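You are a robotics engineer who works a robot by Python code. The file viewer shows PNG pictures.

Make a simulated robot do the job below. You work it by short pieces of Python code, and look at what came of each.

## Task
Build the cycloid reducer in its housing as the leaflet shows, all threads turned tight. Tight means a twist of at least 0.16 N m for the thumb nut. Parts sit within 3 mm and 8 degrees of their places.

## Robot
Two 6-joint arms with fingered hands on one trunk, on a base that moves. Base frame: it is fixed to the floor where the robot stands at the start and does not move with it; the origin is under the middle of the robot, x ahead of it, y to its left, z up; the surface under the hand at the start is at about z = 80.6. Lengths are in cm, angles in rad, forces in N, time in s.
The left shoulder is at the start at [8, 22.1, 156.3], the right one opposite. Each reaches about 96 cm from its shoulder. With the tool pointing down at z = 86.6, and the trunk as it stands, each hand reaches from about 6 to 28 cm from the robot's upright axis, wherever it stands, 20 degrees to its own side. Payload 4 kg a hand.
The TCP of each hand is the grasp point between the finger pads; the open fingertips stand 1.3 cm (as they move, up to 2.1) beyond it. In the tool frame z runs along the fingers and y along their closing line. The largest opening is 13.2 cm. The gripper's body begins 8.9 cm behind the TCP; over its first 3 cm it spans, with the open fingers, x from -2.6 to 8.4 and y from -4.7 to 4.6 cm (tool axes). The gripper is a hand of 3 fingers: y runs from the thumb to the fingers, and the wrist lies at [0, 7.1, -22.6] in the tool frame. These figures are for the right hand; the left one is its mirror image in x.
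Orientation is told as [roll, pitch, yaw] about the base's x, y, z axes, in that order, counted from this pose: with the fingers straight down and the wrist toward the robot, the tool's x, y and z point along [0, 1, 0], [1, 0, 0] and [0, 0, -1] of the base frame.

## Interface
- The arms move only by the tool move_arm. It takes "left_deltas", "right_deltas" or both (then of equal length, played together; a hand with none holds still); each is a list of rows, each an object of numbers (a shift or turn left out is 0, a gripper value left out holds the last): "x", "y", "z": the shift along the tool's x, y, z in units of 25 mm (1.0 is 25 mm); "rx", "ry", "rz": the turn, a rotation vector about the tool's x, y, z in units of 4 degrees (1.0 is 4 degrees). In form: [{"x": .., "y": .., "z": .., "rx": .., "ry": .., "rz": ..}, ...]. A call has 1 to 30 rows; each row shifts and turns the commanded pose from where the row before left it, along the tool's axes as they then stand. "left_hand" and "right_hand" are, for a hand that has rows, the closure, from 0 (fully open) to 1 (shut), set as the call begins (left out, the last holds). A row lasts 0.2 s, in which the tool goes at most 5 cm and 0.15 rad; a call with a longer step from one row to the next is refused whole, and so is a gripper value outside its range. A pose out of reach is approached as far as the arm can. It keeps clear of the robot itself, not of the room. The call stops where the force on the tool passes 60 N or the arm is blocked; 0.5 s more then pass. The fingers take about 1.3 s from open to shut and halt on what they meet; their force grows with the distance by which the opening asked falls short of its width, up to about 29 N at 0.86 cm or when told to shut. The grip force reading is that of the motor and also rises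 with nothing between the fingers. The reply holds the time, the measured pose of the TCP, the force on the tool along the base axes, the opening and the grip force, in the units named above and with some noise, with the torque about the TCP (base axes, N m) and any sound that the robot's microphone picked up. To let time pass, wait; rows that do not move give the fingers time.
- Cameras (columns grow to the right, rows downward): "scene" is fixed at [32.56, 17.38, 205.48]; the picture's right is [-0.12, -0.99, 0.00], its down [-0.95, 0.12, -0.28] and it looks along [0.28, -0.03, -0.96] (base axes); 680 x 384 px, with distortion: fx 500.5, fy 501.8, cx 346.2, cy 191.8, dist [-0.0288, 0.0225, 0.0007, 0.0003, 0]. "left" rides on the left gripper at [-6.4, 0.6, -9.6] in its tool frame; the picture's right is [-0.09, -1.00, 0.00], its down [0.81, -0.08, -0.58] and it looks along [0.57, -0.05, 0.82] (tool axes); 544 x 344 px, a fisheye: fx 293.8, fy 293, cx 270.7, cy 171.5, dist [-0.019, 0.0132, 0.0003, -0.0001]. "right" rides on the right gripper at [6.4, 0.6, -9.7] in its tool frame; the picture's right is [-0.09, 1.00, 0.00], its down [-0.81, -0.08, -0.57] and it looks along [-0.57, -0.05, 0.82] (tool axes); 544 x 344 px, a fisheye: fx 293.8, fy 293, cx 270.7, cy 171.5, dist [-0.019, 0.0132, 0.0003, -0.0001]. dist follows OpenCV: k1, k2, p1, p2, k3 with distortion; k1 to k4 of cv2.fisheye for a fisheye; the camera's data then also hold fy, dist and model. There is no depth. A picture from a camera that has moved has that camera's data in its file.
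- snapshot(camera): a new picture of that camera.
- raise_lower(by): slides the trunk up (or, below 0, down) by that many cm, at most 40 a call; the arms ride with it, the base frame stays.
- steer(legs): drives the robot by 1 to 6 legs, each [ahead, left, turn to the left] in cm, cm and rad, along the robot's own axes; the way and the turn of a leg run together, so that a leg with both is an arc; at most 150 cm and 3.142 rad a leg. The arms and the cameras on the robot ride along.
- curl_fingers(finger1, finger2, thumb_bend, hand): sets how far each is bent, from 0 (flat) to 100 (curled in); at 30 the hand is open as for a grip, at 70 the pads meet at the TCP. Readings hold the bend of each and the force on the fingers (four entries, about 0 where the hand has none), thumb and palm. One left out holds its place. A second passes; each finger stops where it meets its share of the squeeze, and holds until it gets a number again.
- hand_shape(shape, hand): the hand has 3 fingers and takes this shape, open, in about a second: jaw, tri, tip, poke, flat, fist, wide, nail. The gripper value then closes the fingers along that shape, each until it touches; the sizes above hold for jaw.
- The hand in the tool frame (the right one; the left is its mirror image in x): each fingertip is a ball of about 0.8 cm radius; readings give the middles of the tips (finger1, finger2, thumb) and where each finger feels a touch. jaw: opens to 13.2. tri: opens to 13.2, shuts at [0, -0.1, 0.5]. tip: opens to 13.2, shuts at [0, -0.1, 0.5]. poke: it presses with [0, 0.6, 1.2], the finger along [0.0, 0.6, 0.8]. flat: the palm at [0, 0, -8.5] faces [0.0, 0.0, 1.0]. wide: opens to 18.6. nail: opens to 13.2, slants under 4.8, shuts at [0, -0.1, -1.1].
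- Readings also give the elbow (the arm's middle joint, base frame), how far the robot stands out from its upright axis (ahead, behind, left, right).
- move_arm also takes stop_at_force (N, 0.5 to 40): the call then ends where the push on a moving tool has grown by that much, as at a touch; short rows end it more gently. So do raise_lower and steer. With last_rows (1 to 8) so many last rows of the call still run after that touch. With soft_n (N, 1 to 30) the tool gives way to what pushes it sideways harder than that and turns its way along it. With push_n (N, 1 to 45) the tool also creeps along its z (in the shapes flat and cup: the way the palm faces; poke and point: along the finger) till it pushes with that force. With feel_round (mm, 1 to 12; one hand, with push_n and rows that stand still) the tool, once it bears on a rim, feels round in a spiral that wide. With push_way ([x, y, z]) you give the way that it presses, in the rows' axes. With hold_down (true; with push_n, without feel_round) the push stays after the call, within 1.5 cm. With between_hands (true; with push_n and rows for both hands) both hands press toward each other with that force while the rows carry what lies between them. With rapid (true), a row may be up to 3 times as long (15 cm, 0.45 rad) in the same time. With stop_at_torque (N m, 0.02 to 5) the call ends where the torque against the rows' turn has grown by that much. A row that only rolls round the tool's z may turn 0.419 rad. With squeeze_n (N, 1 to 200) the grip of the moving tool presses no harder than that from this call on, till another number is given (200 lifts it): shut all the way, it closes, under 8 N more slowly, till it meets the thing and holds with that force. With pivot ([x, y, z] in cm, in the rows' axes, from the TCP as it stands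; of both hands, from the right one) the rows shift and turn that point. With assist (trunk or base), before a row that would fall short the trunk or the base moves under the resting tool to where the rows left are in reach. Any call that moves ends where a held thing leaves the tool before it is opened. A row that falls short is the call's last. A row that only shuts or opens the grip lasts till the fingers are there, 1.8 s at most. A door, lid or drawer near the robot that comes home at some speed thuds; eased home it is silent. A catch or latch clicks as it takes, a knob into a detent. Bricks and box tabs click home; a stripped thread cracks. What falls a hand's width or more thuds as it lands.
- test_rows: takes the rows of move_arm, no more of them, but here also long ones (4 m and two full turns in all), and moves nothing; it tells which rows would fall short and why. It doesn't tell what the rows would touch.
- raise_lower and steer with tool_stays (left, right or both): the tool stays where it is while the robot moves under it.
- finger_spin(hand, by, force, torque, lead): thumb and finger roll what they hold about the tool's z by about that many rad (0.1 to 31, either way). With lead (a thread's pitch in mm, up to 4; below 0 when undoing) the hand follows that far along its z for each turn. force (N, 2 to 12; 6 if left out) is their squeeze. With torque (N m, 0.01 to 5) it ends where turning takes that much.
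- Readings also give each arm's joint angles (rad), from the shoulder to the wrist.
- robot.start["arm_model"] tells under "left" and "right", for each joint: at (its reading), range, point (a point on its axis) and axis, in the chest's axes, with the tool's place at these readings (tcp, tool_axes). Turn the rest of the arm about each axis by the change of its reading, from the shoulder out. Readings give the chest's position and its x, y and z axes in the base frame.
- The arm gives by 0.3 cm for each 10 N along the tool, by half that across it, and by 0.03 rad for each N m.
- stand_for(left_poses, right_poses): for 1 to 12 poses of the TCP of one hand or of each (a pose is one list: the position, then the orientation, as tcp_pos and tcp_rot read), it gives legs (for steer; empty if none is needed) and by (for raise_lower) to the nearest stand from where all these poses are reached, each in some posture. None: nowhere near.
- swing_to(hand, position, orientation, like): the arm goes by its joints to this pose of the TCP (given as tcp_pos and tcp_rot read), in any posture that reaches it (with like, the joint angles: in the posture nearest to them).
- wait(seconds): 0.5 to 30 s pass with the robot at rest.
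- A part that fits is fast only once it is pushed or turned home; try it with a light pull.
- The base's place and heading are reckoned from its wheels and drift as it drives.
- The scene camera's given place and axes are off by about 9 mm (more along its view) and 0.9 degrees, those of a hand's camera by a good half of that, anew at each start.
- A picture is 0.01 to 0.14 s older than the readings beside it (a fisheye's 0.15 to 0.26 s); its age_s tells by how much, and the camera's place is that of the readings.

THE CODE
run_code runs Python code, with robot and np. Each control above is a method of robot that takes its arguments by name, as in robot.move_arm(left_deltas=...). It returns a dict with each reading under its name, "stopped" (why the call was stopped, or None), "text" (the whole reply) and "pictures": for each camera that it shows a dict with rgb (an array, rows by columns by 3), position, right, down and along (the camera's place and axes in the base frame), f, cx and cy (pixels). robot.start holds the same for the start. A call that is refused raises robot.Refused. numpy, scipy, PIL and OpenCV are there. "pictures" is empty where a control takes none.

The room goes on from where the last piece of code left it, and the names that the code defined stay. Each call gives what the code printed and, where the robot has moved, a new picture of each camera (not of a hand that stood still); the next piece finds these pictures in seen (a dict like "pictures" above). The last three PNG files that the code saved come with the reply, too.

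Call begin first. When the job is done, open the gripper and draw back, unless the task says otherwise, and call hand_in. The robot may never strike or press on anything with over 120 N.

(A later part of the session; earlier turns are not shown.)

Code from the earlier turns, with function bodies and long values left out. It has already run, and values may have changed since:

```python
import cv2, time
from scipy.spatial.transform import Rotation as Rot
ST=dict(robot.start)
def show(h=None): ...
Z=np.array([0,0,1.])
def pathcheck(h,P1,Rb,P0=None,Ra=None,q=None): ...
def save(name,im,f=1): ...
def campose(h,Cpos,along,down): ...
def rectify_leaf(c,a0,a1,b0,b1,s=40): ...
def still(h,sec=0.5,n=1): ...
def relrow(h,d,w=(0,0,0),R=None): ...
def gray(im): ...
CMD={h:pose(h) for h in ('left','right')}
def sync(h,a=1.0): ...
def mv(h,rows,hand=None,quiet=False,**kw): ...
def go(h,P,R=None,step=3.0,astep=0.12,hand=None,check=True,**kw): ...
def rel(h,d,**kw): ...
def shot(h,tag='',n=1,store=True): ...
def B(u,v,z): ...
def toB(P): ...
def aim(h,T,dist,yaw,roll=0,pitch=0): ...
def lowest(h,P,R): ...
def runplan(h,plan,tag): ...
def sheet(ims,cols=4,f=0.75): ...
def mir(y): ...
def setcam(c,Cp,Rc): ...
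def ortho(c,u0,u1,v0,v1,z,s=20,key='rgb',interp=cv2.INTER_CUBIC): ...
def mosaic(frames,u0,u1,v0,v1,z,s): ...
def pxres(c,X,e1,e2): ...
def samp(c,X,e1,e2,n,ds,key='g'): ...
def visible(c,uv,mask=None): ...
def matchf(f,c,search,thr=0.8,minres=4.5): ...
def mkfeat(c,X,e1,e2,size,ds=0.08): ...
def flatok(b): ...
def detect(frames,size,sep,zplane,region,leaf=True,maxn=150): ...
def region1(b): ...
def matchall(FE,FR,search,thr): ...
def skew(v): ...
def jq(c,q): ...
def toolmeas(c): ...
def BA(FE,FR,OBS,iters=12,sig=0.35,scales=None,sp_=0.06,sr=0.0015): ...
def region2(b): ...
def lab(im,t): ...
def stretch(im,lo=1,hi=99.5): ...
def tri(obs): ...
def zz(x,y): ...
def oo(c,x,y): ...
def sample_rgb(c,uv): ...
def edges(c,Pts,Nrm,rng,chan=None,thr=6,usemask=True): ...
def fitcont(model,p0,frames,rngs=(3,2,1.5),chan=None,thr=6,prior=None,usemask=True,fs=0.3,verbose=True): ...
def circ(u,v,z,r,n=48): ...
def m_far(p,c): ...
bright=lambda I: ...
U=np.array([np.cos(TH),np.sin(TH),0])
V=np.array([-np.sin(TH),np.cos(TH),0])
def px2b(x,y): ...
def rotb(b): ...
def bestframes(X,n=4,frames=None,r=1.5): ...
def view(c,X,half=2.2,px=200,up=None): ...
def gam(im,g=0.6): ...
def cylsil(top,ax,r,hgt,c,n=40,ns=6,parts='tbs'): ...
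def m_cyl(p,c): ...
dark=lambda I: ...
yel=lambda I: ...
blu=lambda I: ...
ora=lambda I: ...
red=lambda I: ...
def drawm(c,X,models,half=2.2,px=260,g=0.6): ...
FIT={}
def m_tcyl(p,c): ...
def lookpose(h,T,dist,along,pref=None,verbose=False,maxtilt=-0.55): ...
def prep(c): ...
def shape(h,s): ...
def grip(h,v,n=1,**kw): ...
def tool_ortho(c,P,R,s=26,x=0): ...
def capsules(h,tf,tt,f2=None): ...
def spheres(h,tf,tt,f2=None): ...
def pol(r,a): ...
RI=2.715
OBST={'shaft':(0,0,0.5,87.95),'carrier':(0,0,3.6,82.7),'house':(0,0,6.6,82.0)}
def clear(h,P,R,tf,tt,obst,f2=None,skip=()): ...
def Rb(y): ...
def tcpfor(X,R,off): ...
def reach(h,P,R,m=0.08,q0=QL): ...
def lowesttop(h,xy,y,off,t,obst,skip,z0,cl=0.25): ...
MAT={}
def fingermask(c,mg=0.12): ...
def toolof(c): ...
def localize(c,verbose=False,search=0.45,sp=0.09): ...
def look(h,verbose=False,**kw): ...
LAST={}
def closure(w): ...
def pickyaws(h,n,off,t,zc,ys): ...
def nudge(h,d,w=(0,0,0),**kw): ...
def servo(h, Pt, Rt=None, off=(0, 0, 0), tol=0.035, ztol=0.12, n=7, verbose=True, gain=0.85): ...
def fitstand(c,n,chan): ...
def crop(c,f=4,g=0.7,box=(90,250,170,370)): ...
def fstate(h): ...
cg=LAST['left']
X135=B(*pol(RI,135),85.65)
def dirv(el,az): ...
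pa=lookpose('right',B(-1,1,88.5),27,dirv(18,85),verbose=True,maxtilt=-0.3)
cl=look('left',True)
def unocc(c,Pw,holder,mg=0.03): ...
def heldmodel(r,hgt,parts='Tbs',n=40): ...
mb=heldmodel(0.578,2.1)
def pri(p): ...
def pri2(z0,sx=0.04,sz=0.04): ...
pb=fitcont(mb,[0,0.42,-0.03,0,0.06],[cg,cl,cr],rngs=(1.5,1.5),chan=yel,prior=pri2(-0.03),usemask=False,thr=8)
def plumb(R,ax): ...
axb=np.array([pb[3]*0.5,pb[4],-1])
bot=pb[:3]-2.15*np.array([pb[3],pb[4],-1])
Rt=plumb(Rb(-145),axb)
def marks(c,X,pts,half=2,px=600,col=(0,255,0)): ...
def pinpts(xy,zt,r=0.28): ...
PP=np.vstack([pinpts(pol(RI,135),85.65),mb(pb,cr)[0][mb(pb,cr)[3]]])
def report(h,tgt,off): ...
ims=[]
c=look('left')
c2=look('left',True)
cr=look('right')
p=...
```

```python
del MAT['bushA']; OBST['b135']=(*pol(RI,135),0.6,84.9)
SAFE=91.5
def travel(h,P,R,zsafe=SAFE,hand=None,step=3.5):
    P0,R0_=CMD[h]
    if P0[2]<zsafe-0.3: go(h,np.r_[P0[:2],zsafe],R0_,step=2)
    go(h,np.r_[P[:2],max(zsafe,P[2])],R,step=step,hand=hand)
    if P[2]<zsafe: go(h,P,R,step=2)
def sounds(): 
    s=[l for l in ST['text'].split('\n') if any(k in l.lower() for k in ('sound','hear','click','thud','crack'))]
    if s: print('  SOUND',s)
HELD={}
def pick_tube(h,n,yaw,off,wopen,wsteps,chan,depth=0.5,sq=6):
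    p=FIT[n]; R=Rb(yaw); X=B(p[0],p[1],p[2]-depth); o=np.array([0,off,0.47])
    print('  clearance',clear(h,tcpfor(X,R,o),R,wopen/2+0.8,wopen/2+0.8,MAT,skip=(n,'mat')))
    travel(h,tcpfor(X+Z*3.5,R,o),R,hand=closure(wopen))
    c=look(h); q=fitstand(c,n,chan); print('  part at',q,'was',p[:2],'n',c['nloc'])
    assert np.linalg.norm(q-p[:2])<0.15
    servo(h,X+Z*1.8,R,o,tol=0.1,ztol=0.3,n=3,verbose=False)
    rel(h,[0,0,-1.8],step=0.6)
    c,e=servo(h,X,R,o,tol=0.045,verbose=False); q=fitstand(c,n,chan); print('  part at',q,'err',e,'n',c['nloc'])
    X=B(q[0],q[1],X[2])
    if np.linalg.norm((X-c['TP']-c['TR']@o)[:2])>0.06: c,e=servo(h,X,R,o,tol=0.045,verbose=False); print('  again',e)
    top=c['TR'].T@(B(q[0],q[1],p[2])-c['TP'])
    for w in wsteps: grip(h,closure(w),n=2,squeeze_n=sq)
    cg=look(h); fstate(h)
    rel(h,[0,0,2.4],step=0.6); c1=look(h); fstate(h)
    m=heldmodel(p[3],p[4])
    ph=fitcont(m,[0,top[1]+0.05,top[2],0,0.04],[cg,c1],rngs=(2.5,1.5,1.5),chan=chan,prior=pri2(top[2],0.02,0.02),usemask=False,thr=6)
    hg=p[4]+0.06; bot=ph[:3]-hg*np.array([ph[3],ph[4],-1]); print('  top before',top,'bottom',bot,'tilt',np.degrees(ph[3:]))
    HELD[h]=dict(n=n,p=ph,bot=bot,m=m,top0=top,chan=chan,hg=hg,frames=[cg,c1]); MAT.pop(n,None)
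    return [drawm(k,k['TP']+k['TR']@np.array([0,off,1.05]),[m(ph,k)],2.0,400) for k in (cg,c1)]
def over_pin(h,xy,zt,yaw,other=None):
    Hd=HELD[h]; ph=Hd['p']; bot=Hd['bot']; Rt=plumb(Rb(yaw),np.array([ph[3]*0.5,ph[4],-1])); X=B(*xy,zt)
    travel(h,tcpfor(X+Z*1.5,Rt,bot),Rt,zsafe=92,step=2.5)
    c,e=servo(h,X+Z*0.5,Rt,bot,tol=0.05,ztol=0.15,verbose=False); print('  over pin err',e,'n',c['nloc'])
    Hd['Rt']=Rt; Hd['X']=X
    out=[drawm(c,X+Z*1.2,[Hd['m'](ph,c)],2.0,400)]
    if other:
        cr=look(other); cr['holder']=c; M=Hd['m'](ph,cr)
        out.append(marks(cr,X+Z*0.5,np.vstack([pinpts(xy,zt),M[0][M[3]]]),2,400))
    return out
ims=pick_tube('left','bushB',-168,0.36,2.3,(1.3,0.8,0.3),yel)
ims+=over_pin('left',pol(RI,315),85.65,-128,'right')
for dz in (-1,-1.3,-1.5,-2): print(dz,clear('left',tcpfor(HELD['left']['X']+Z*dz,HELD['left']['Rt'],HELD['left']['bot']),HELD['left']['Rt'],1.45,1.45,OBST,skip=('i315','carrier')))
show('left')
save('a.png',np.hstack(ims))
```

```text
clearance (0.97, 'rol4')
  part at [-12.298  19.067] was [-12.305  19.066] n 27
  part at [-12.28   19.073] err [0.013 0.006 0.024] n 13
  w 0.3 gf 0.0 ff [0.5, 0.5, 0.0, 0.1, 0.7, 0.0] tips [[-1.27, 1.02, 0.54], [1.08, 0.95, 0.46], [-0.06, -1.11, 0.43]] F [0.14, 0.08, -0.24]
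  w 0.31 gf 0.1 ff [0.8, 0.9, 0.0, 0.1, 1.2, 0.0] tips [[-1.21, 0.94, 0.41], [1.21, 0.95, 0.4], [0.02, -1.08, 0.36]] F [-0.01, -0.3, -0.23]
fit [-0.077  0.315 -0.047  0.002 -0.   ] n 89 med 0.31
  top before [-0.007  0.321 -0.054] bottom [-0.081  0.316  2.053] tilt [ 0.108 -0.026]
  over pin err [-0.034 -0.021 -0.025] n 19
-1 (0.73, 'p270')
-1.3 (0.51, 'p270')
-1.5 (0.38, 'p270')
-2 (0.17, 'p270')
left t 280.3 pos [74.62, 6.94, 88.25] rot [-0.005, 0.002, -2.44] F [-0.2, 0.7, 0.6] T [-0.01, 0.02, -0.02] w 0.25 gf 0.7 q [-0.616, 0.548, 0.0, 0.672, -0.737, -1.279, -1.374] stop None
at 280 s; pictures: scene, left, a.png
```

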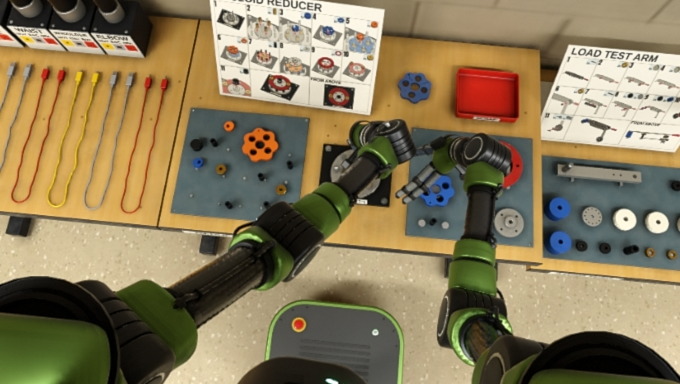

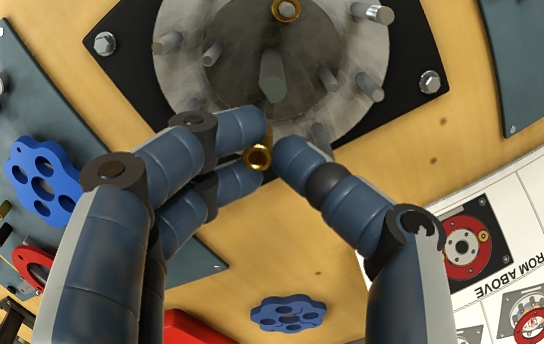

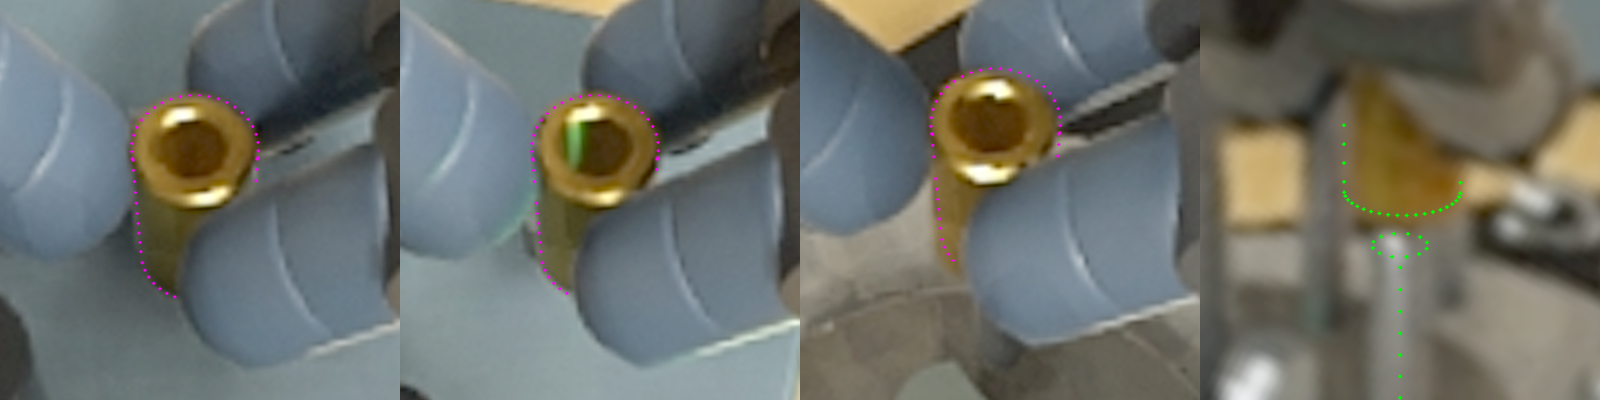

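```python
def thread(h,depths,other=None,fstop=3):
    Hd=HELD[h]; X=Hd['X']; bot=Hd['bot']; c=LAST[h]; e=X-(c['TP']+c['TR']@bot); ims=[]
    for d in depths:
        lat=np.r_[e[:2],0]*0.6 if np.linalg.norm(e[:2])>0.04 else np.zeros(3)
        r=rel(h,lat+[0,0,e[2]-d],step=0.1,stop_at_force=fstop); sounds()
        c,e=report(h,X,bot)
        ph=fitcont(Hd['m'],Hd['p'],[c],rngs=(2.5,1.5),chan=Hd['chan'],prior=lambda p:np.array([(p[0]-Hd['p'][0])/0.05,(p[3]-Hd['p'][3])/0.1,(p[4]-Hd['p'][4])/0.3]),usemask=False,verbose=False)
        print('  shift in hand',ph-Hd['p'])
        im=[drawm(c,c['TP']+c['TR']@np.array([0,0.3,1.05]),[Hd['m'](Hd['p'],c)],2.0,400)]
        if other: im.append(gam(view(look(other),X,2,400)[0]))
        ims.append(np.vstack(im))
        if r['stopped'] or ph[2]-Hd['p'][2]<-0.15: print('  BLOCKED?'); break
    return ims
ims=thread('left',(0.3,0.8,1.5),'right'); save('a.png',np.hstack(ims))
```

```text
err uvz [-0.03  -0.025  0.297] F [0.1, 0.46, -0.26] ff [1.4, 1.6, 0.1, 0.1, 0.9, 0.0] w 0.25
  shift in hand [ 0.002 -0.033  0.07   0.021 -0.023]
  err uvz [-0.072  0.097  0.763] F [-0.91, 0.44, 0.36] ff [2.0, 1.3, 0.0, 0.1, 0.9, 0.0] w 0.3
  shift in hand [-0.002 -0.038  0.047  0.071 -0.015]
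  err uvz [0.009 0.052 1.452] F [-0.06, 0.75, 0.2] ff [1.6, 1.2, 0.0, 0.0, 1.1, 0.1] w 0.3
  shift in hand [-0.003 -0.036  0.074  0.012 -0.017]
at 289 s; pictures: scene, left, a.png
```

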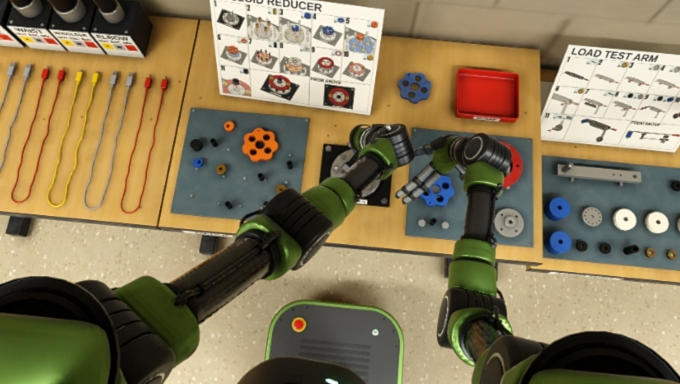

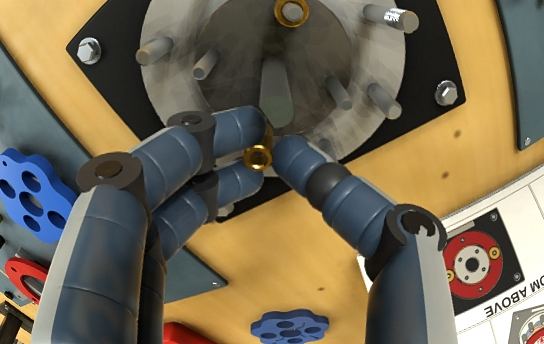

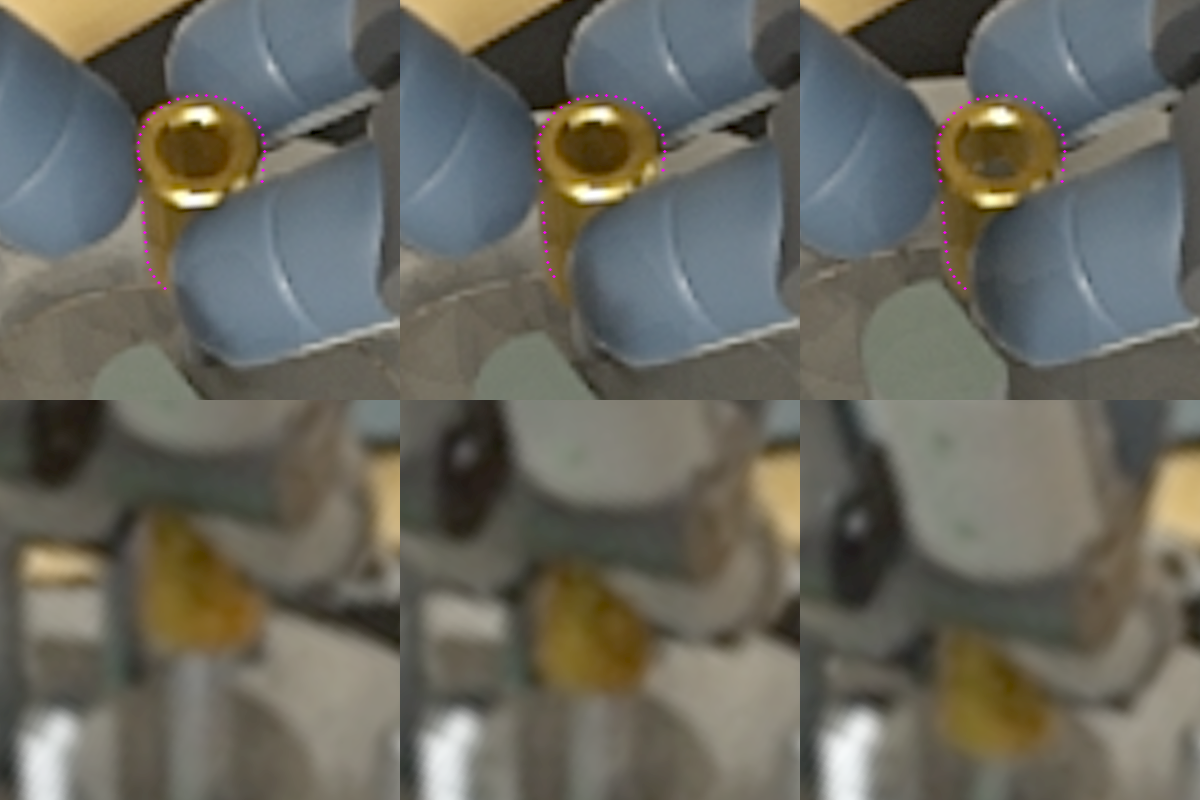

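```python
def release(h,w,up=5):
    grip(h,closure(w),n=2); sounds(); c=look(h); fstate(h); X=HELD[h]['X']
    rel(h,[0,0,up],step=0.6); c2=look(h)
    return [gam(view(k,X-Z*1.2,2.5,400)[0]) for k in (c,c2)]
ims=release('left',1.35); OBST['b315']=(*pol(RI,315),0.6,84.9)
cr=look('right'); ims.append(gam(view(cr,B(0,0,84),5,400)[0]))
go('left',B(-4,16,94),Rb(-160))
pl=lookpose('left',B(-1,-1,88),26,dirv(20,-85),verbose=True,maxtilt=-0.3)
go('left',*pl)
OBS_POSE={'left':pl,'right':pa}
go('right',B(-4,-20,93),Rb(140))
print(pickyaws('right','bushC',0.34,1.95,82.3,range(100,205,10)))
print(pickyaws('right','bushD',0.34,1.95,82.3,range(100,205,10)))
save('a.png',np.hstack(ims))
```

```text
w 1.32 gf 0.1 ff [0.1, 0.1, 0.1, 0.0, 0.0, 0.0] tips [[-1.24, 1.5, 0.46], [1.21, 1.41, 0.51], [-0.03, -1.65, 0.43]] F [-0.2, 0.29, -0.09]
225 [-2.688 12.918 92.974] [ 0.562 -0.677 -3.058] [ 0.059  0.246  0.     1.181  0.408 -1.25  -2.638]
[(100, (0.16, 'rol7')), (110, (0.05, 'rol7')), (120, (0.2, 'rol7')), (130, (0.57, 'rol7')), (140, (0.87, 'bushD')), (150, (0.47, 'bushD'))]
[(100, (0.71, 'flange')), (110, (0.51, 'rol8')), (120, (0.18, 'rol8')), (130, (-0.25, 'rol8')), (140, (-0.81, 'rol8')), (150, (-0.99, 'rol8'))]
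at 300 s; pictures: scene, right, left, a.png
```

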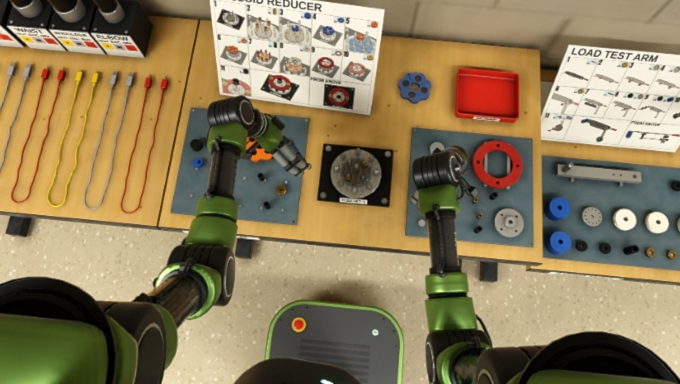

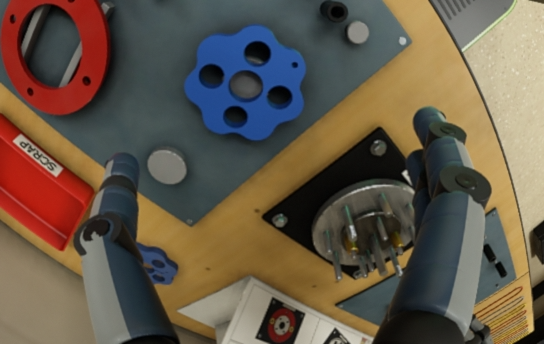

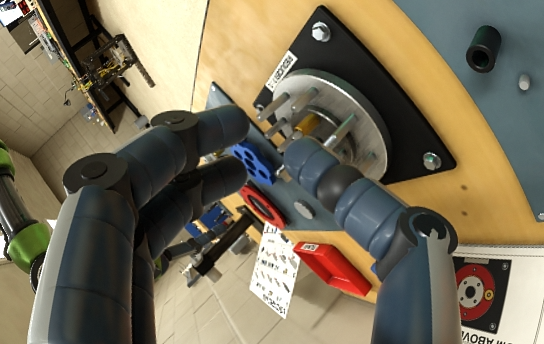

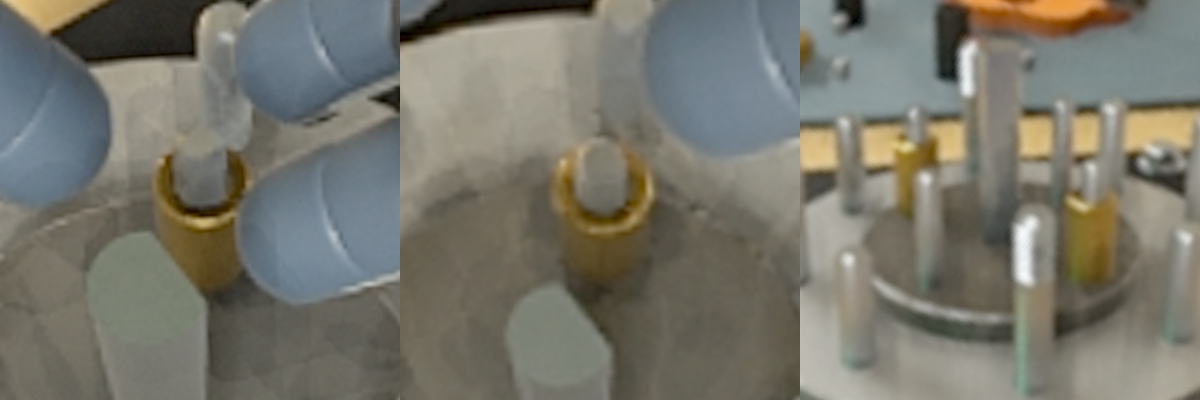

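```python
P,R=CMD['left']; print([toB(P+R@np.array(t)) for t in ([0,7.4,0.5],[0,-7.5,0.5])])
grip('left',0)
ims=pick_tube('right','bushC',138,0.34,2.3,(1.3,0.7,0.2),yel)
ims+=over_pin('right',pol(RI,225),85.65,145,'left')
def depthcheck(h,skip,t=1.45,ds=(-1,-1.3,-1.5,-2,-2.5)):
    Hd=HELD[h]; print([(dz,clear(h,tcpfor(Hd['X']+Z*dz,Hd['Rt'],Hd['bot']),Hd['Rt'],t,t,OBST,skip=skip)) for dz in ds])
depthcheck('right',('i225','carrier')); show('right')
save('a.png',np.hstack(ims))
```

```text
[array([-8.413, 10.911, 97.273]), array([ 2.71 , 14.267, 87.943])]
  clearance (0.95, 'bushD')
  part at [ -4.459 -31.378] was [ -4.464 -31.369] n 16
  part at [ -4.469 -31.372] err [-0.011 -0.007 -0.012] n 17
  w 0.36 gf 5.7 ff [2.3, 2.6, 0.0, 0.1, 3.6, 0.1] tips [[1.23, 0.75, 0.43], [-1.23, 0.92, 0.6], [0.01, -0.85, 0.32]] F [-0.37, 0.11, 0.93]
  w 0.36 gf 5.8 ff [2.3, 2.6, 0.1, 0.0, 3.6, 0.0] tips [[1.23, 0.75, 0.43], [-1.23, 0.92, 0.6], [0.01, -0.85, 0.32]] F [0.15, 0.01, -0.24]
fit [ 0.044  0.478 -0.012  0.     0.069] n 55 med 0.28
  top before [ 0.019  0.341 -0.018] bottom [0.043 0.336 2.066] tilt [0.022 3.926]
  over pin err [ 0.04  -0.03  -0.046] n 16
[(-1, (0.74, 'shaft')), (-1.3, (0.74, 'shaft')), (-1.5, (0.67, 'p225')), (-2, (0.36, 'p225')), (-2.5, (0.2, 'p225'))]
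right t 324.7 pos [70.88, 7.26, 88.19] rot [0.002, -0.068, 2.318] F [0.4, 0.1, 0.1] T [-0.01, 0.02, 0.01] w 0.37 gf 5.7 q [-0.496, 0.225, 0.0, 1.185, -0.611, -1.171, -1.861] stop None
at 325 s; pictures: scene, right, left, a.png
```

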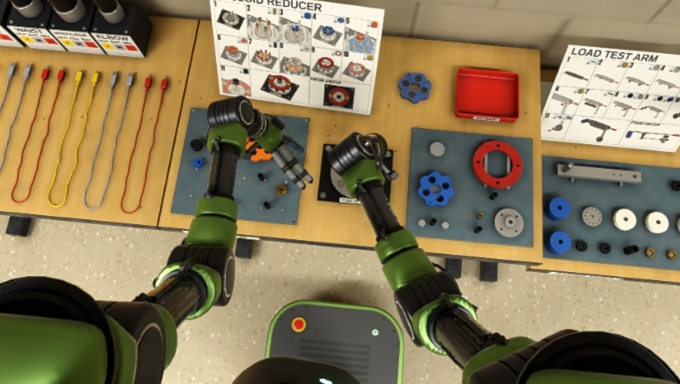

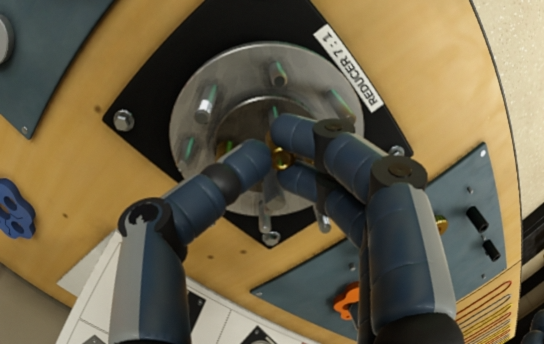

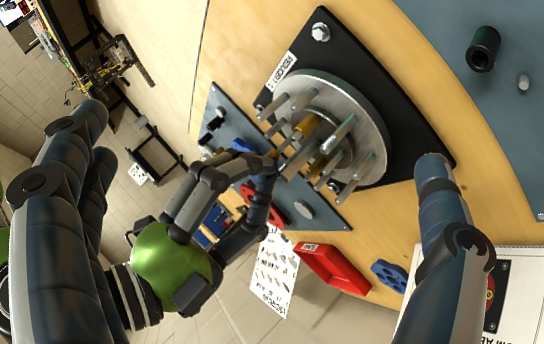

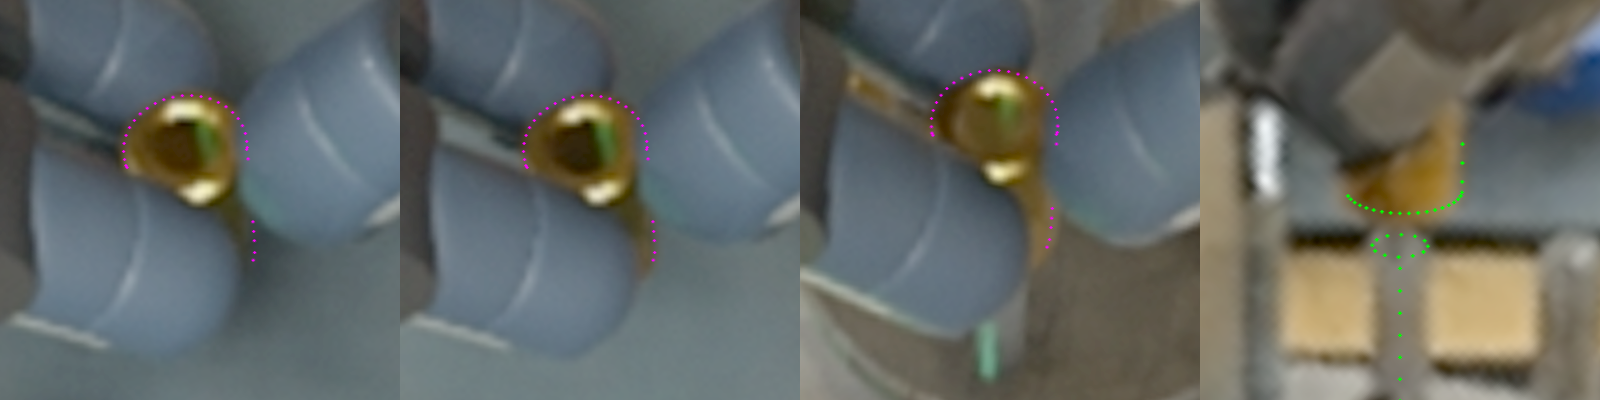

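```python
ims=thread('right',(0.3,0.9,1.9),'left'); save('a.png',np.hstack(ims))
```

```text
err uvz [-0.092 -0.01   0.177] F [-0.32, 0.06, -0.01] ff [2.7, 2.7, 0.0, 0.0, 3.2, 0.1] w 0.37
  shift in hand [ 0.001  0.015 -0.001 -0.003 -0.021]
  err uvz [-0.012 -0.052  0.951] F [-1.09, -0.66, 0.21] ff [2.9, 2.5, 0.0, 0.1, 3.5, 0.0] w 0.37
  shift in hand [-0.     0.     0.043 -0.012  0.008]
  err uvz [ 0.021 -0.021  1.832] F [-0.93, -0.71, 0.31] ff [3.0, 2.2, 0.0, 0.0, 2.7, 0.0] w 0.39
  shift in hand [-0.002  0.01   0.056  0.001  0.009]
at 334 s; pictures: scene, right, a.png
```

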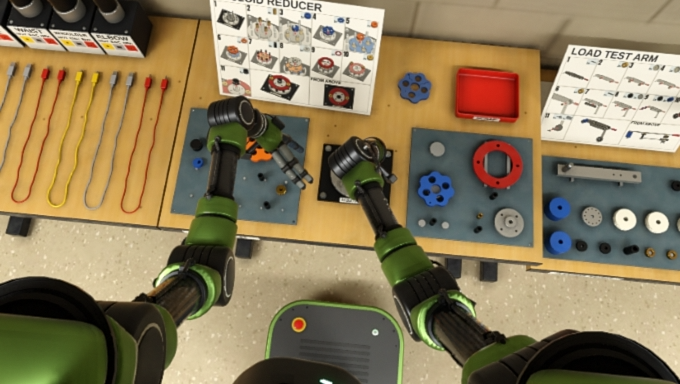

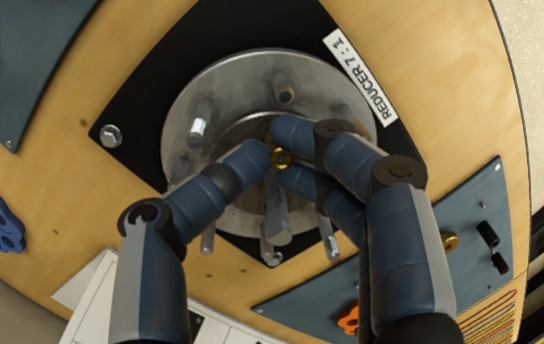

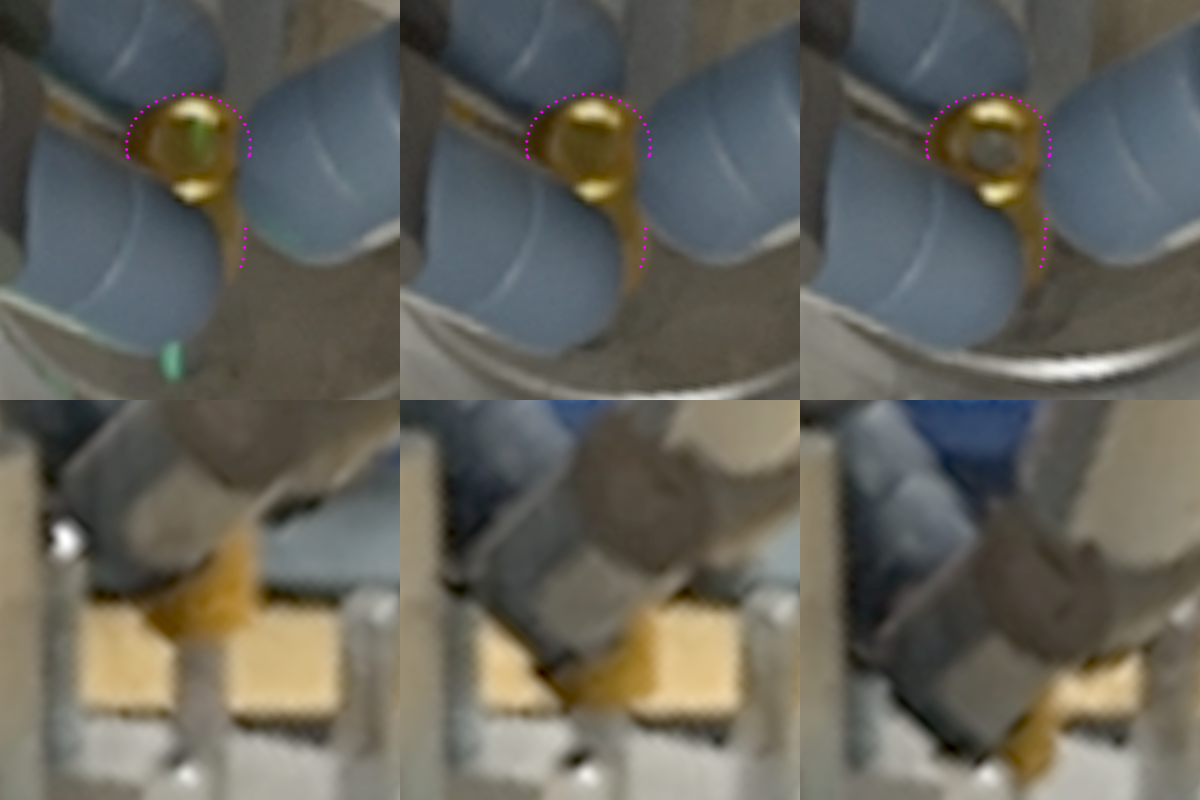

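```python
ims=release('right',1.35); OBST['b225']=(*pol(RI,225),0.6,84.9)
print(pickyaws('right','bushD',0.34,1.95,82.3,range(90,125,5)))
ims+=pick_tube('right','bushD',102,0.34,2.2,(1.3,0.7,0.25),yel)
ims+=over_pin('right',pol(RI,45),85.65,124,'left')
depthcheck('right',('i45','carrier')); show('right')
save('a.png',sheet(ims,3,1))
```

```text
w 1.52 gf 0.0 ff [0.0, 0.0, 0.1, 0.1, 0.0, 0.0] tips [[1.22, 1.45, 0.5], [-1.2, 1.49, 0.49], [-0.07, -1.57, 0.43]] F [0.18, 0.09, -0.11]
[(90, (0.61, 'flange')), (95, (0.65, 'flange')), (100, (0.71, 'flange')), (105, (0.66, 'rol8')), (110, (0.51, 'rol8')), (115, (0.36, 'rol8')), (120, (0.18, 'rol8'))]
  clearance (0.74, 'rol8')
  part at [ -8.414 -32.627] was [ -8.415 -32.613] n 17
  part at [ -8.424 -32.624] err [-0.042 -0.007 -0.022] n 16
  w 0.52 gf 5.8 ff [1.8, 1.9, 0.1, 0.1, 2.9, 0.0] tips [[1.19, 0.95, 0.41], [-1.22, 0.91, 0.39], [-0.01, -0.91, 0.28]] F [0.11, -0.19, 0.09]
  w 0.52 gf 5.9 ff [1.9, 2.0, 0.0, 0.0, 2.9, 0.1] tips [[1.19, 0.95, 0.41], [-1.22, 0.91, 0.39], [-0.01, -0.91, 0.28]] F [0.11, 0.22, -0.66]
fit [ 0.004  0.448  0.022 -0.007  0.073] n 77 med 0.18
  top before [ 0.052  0.324 -0.008] bottom [0.019 0.295 2.119] tilt [-0.426  4.171]
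  over pin err [-0.039 -0.013  0.105] n 30
[(-1, (0.82, 'shaft')), (-1.3, (0.82, 'shaft')), (-1.5, (0.68, 'p45')), (-2, (0.34, 'p45')), (-2.5, (0.15, 'p45'))]
right t 364.5 pos [75.22, 10.21, 88.23] rot [-0.004, -0.072, 1.95] F [-0.6, 0.0, -0.6] T [0.02, 0.02, -0.02] w 0.52 gf 6.3 q [-0.532, 0.469, 0.0, 0.817, -0.653, -1.3, -1.445] stop None
at 364 s; pictures: scene, right, a.png
```

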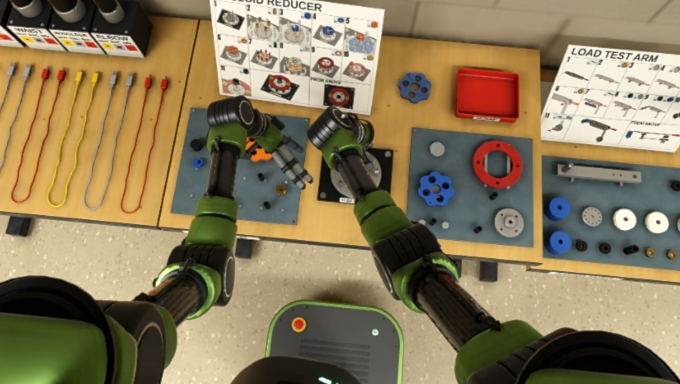

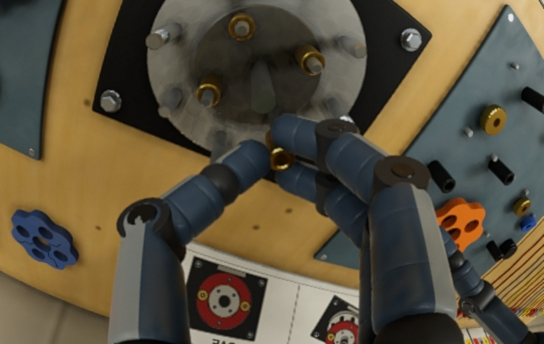

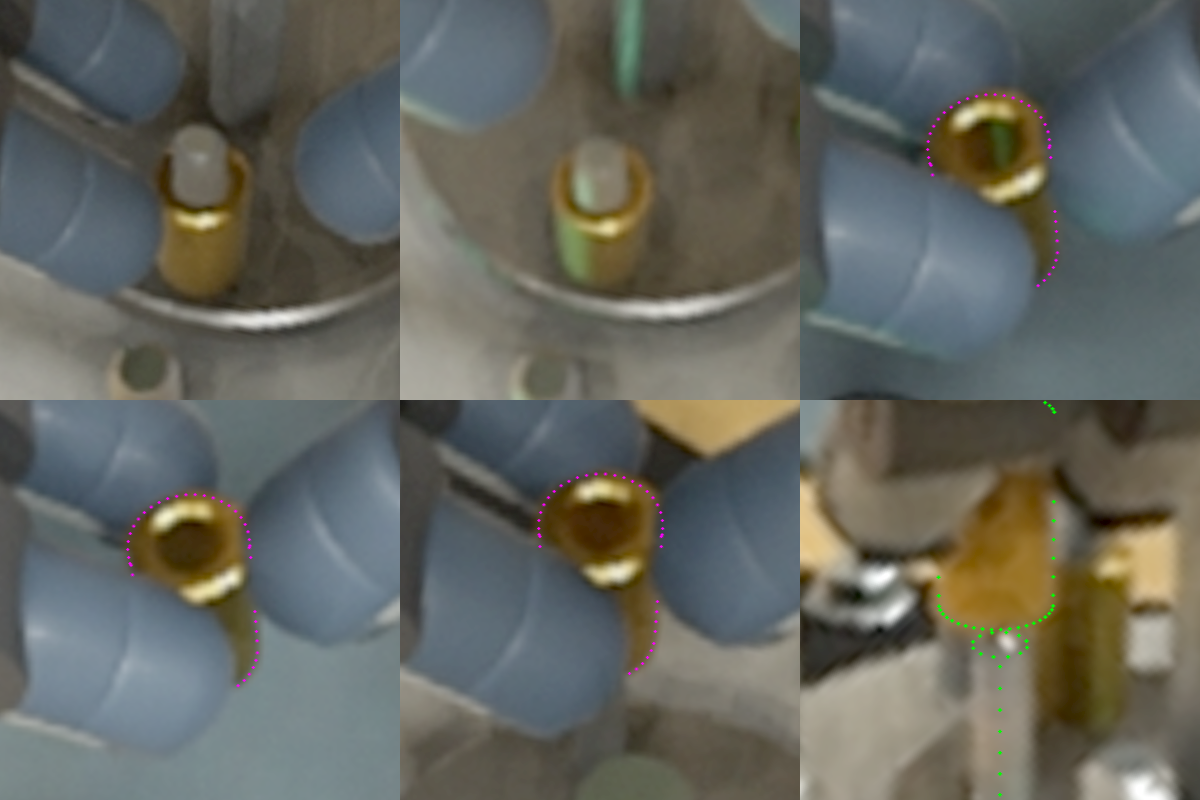

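```python
ims=thread('right',(0.3,0.9,1.9),'left'); save('a.png',np.hstack(ims))
```

```text
err uvz [-0.077  0.024  0.264] F [-0.42, 0.29, -0.05] ff [2.2, 2.0, 0.0, 0.0, 2.7, 0.0] w 0.51
  shift in hand [-0.002  0.011 -0.009 -0.01  -0.014]
  err uvz [-0.102  0.014  0.811] F [-0.78, 0.73, 0.33] ff [2.8, 1.9, 0.1, 0.0, 2.6, 0.1] w 0.51
  shift in hand [-0.002  0.009 -0.016 -0.014 -0.027]
  err uvz [-0.061 -0.015  1.923] F [-2.41, -1.79, 0.5] ff [6.1, 2.6, 0.0, 0.0, 4.9, 0.0] w 0.24
  shift in hand [ 0.001  0.057  0.026 -0.011 -0.018]
at 374 s; pictures: scene, right, a.png
```

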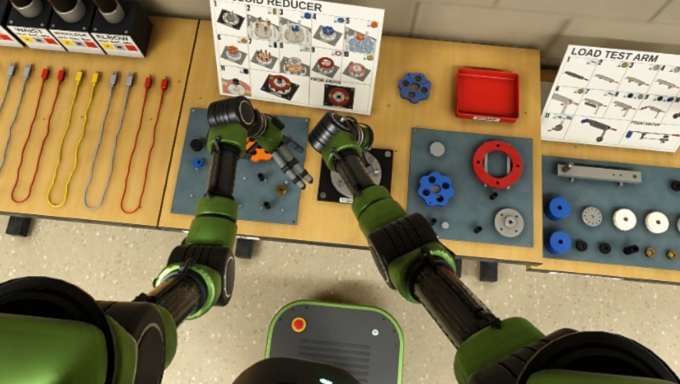

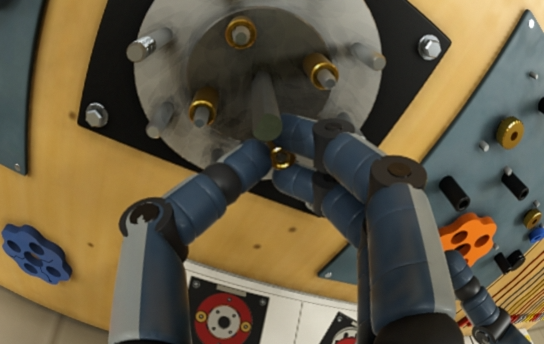

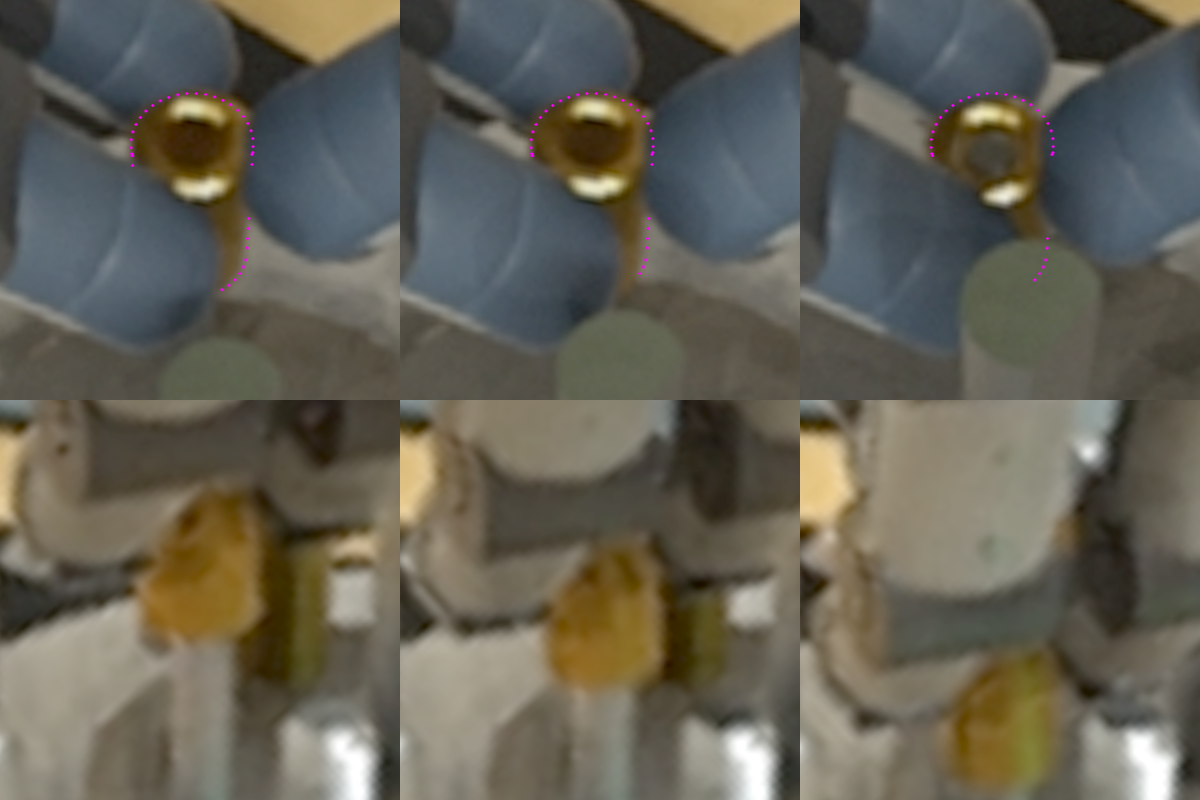

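```python
ims=release('right',1.35); OBST['b45']=(*pol(RI,45),0.6,84.9)
travel('right',*OBS_POSE['right'][:1],Rb(140),zsafe=93); go('right',*OBS_POSE['right'])
go('left',B(-4,14,96),Rb(-160))
TOPS=[]
for yaw in (-175,-150):
    P,R=aim('left',B(0,0,88),15.8,yaw,0,-33); print(toB(P),lowest('left',P,R),pathcheck('left',P,R)[:2])
    go('left',P,R); TOPS.append(look('left',True))
save('a.png',np.hstack(ims))
save('b.png',np.hstack([gam(ortho(c,-1.2,1.2,-1.2,1.2,87.95,170)) for c in TOPS]+[gam(ortho(c,-4,4,-4,4,85.65,51)) for c in TOPS]))
```

```text
w 1.43 gf 0.0 ff [0.0, 0.1, 0.0, 0.0, 0.1, 0.1] tips [[1.25, 1.51, 0.6], [-1.22, 1.49, 0.48], [0.03, -1.56, 0.4]] F [-0.11, -0.32, -0.24]
[-0.713  0.356 92.626] 90.6555609816244 (True, np.float64(0.3533850520860275))
  loc n 34 d [-0.169 -0.055 -0.117] w(mrad) [1.  1.  2.5] sd [0.02  0.02  0.012] med px 0.11
[-0.797  0.021 92.626] 90.6555609816244 (False, 0.3333333333333333)
Traceback (most recent call last):
  File "code50", line 8, in <module>
    go('left',P,R); TOPS.append(look('left',True))
    ~~^^^^^^^^^^^^
  File "code18", line 28, in go
    if not ok: raise Exception(f'path not reachable at {mm} q={q}')
               ^^^^^^^^^^^^^^^^^^^^^^^^^^^^^^^^^^^^^^^^^^^^^^^^^^^^
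Exception: path not reachable at 0.3333333333333333 q=[-0.699  0.998  0.     0.035 -0.923 -1.193 -1.686]
at 389 s; pictures: scene, right, left
```

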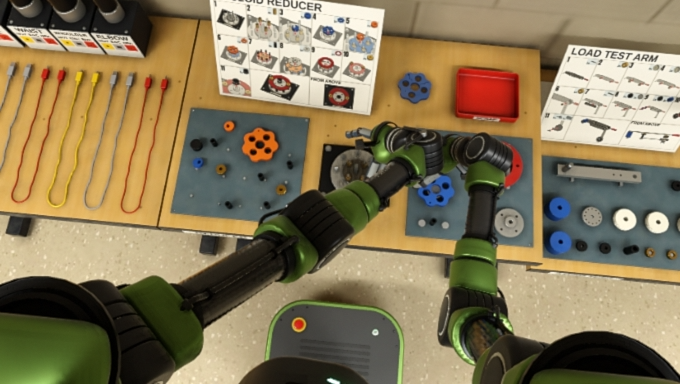

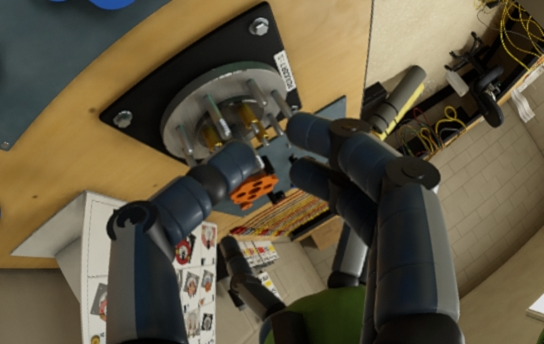

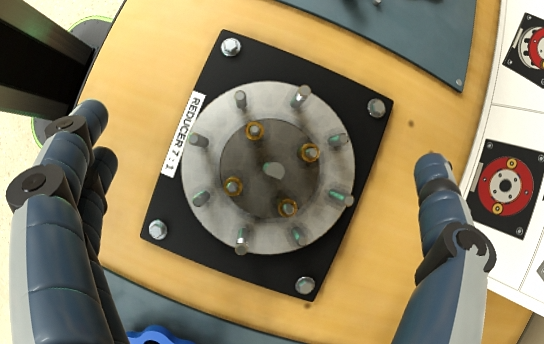

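```python
show()
go('left',B(-2,12,96),Rb(-160))
CF={}
for n in ('bcam','ocam'):
    CF[n]=[]; X=B(*FIT[n][:3])
    for yaw,ro,pi,dist in ((-170,0,-25,16),(-150,0,-12,16.5),(-125,0,-15,16.5),(-155,-15,-25,17.5)):
        P,R=aim('left',X,dist,yaw,ro,pi); lo=lowest('left',P,R)
        if lo<84.8: P=P+Z*(84.8-lo)
        if not CF[n]:
            if pathcheck('left',P+Z*7,R)[0]: go('left',P+Z*7,R)
        ok=pathcheck('left',P,R); print(n,toB(P),ok[:2])
        if ok[0] and ok[1]>0.05: go('left',P,R,step=2); CF[n].append(look('left',True))
    rel('left',[0,0,6])
save('a.png',np.hstack(ims))
save('b.png',np.hstack([gam(ortho(c,-1.2,1.2,-1.2,1.2,87.95,200)) for c in TOPS]+[gam(ortho(c,-4,4,-4,4,85.65,60)) for c in TOPS]))
save('c.png',sheet([gam(view(c,B(*FIT[n][:3]),1.9,400)[0]) for n in CF for c in CF[n]],4,1))
```

```text
left t 388.8 pos [72.18, 9.47, 92.45] rot [-0.575, -0.004, -3.057] F [0.4, 0.4, -0.8] T [0.0, 0.01, -0.01] w 13.06 gf 0.0 q [-0.726, 0.688, 0.0, 0.435, -0.915, -1.307, -1.993] stop None
right t 388.8 pos [67.75, -2.94, 92.47] rot [-0.643, -0.439, 2.761] F [0.2, 0.0, 0.7] T [-0.04, 0.04, 0.01] w 1.43 gf 0.0 q [0.133, 0.148, 0.0, 1.306, 0.518, -1.122, -2.901] stop None
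bcam [-1.983 42.789 86.701] (True, np.float64(0.19129990138631792))
  loc n 6 d [0.019 0.037 0.057] w(mrad) [-0.   0.2 -0.6] sd [0.024 0.025 0.029] med px 0.06
bcam [-3.075 43.274 86.766] (True, np.float64(0.37256576766823724))
  loc n 12 d [ 0.073  0.025 -0.061] w(mrad) [-0.  -0.3 -0.1] sd [0.025 0.023 0.03 ] med px 0.1
bcam [-3.236 42.158 86.887] (True, np.float64(0.7076190575239281))
  loc n 10 d [ 0.002  0.065 -0.046] w(mrad) [ 0.3  0.3 -1.2] sd [0.022 0.023 0.031] med px 0.08
bcam [-1.369 43.433 88.183] (True, np.float64(0.45870134275464114))
  loc n 7 d [0.083 0.125 0.03 ] w(mrad) [-0.2  0.1 -0.4] sd [0.027 0.025 0.032] med px 0.11
ocam [ 9.12  36.273 86.655] (True, np.float64(0.38355520591035375))
  loc n 20 d [ 0.046  0.074 -0.086] w(mrad) [ 0.8  0.2 -0.2] sd [0.021 0.019 0.018] med px 0.2
ocam [ 8.028 36.759 86.431] (True, np.float64(0.4491956875514695))
  loc n 23 d [0.012 0.066 0.077] w(mrad) [ 0.5  1.  -0.4] sd [0.019 0.017 0.017] med px 0.13
ocam [ 7.867 35.643 86.538] (False, 0.6666666666666666)
ocam [ 9.734 36.918 87.835] (False, 0.3333333333333333)
at 409 s; pictures: scene, left, a.png, b.png, c.png
```

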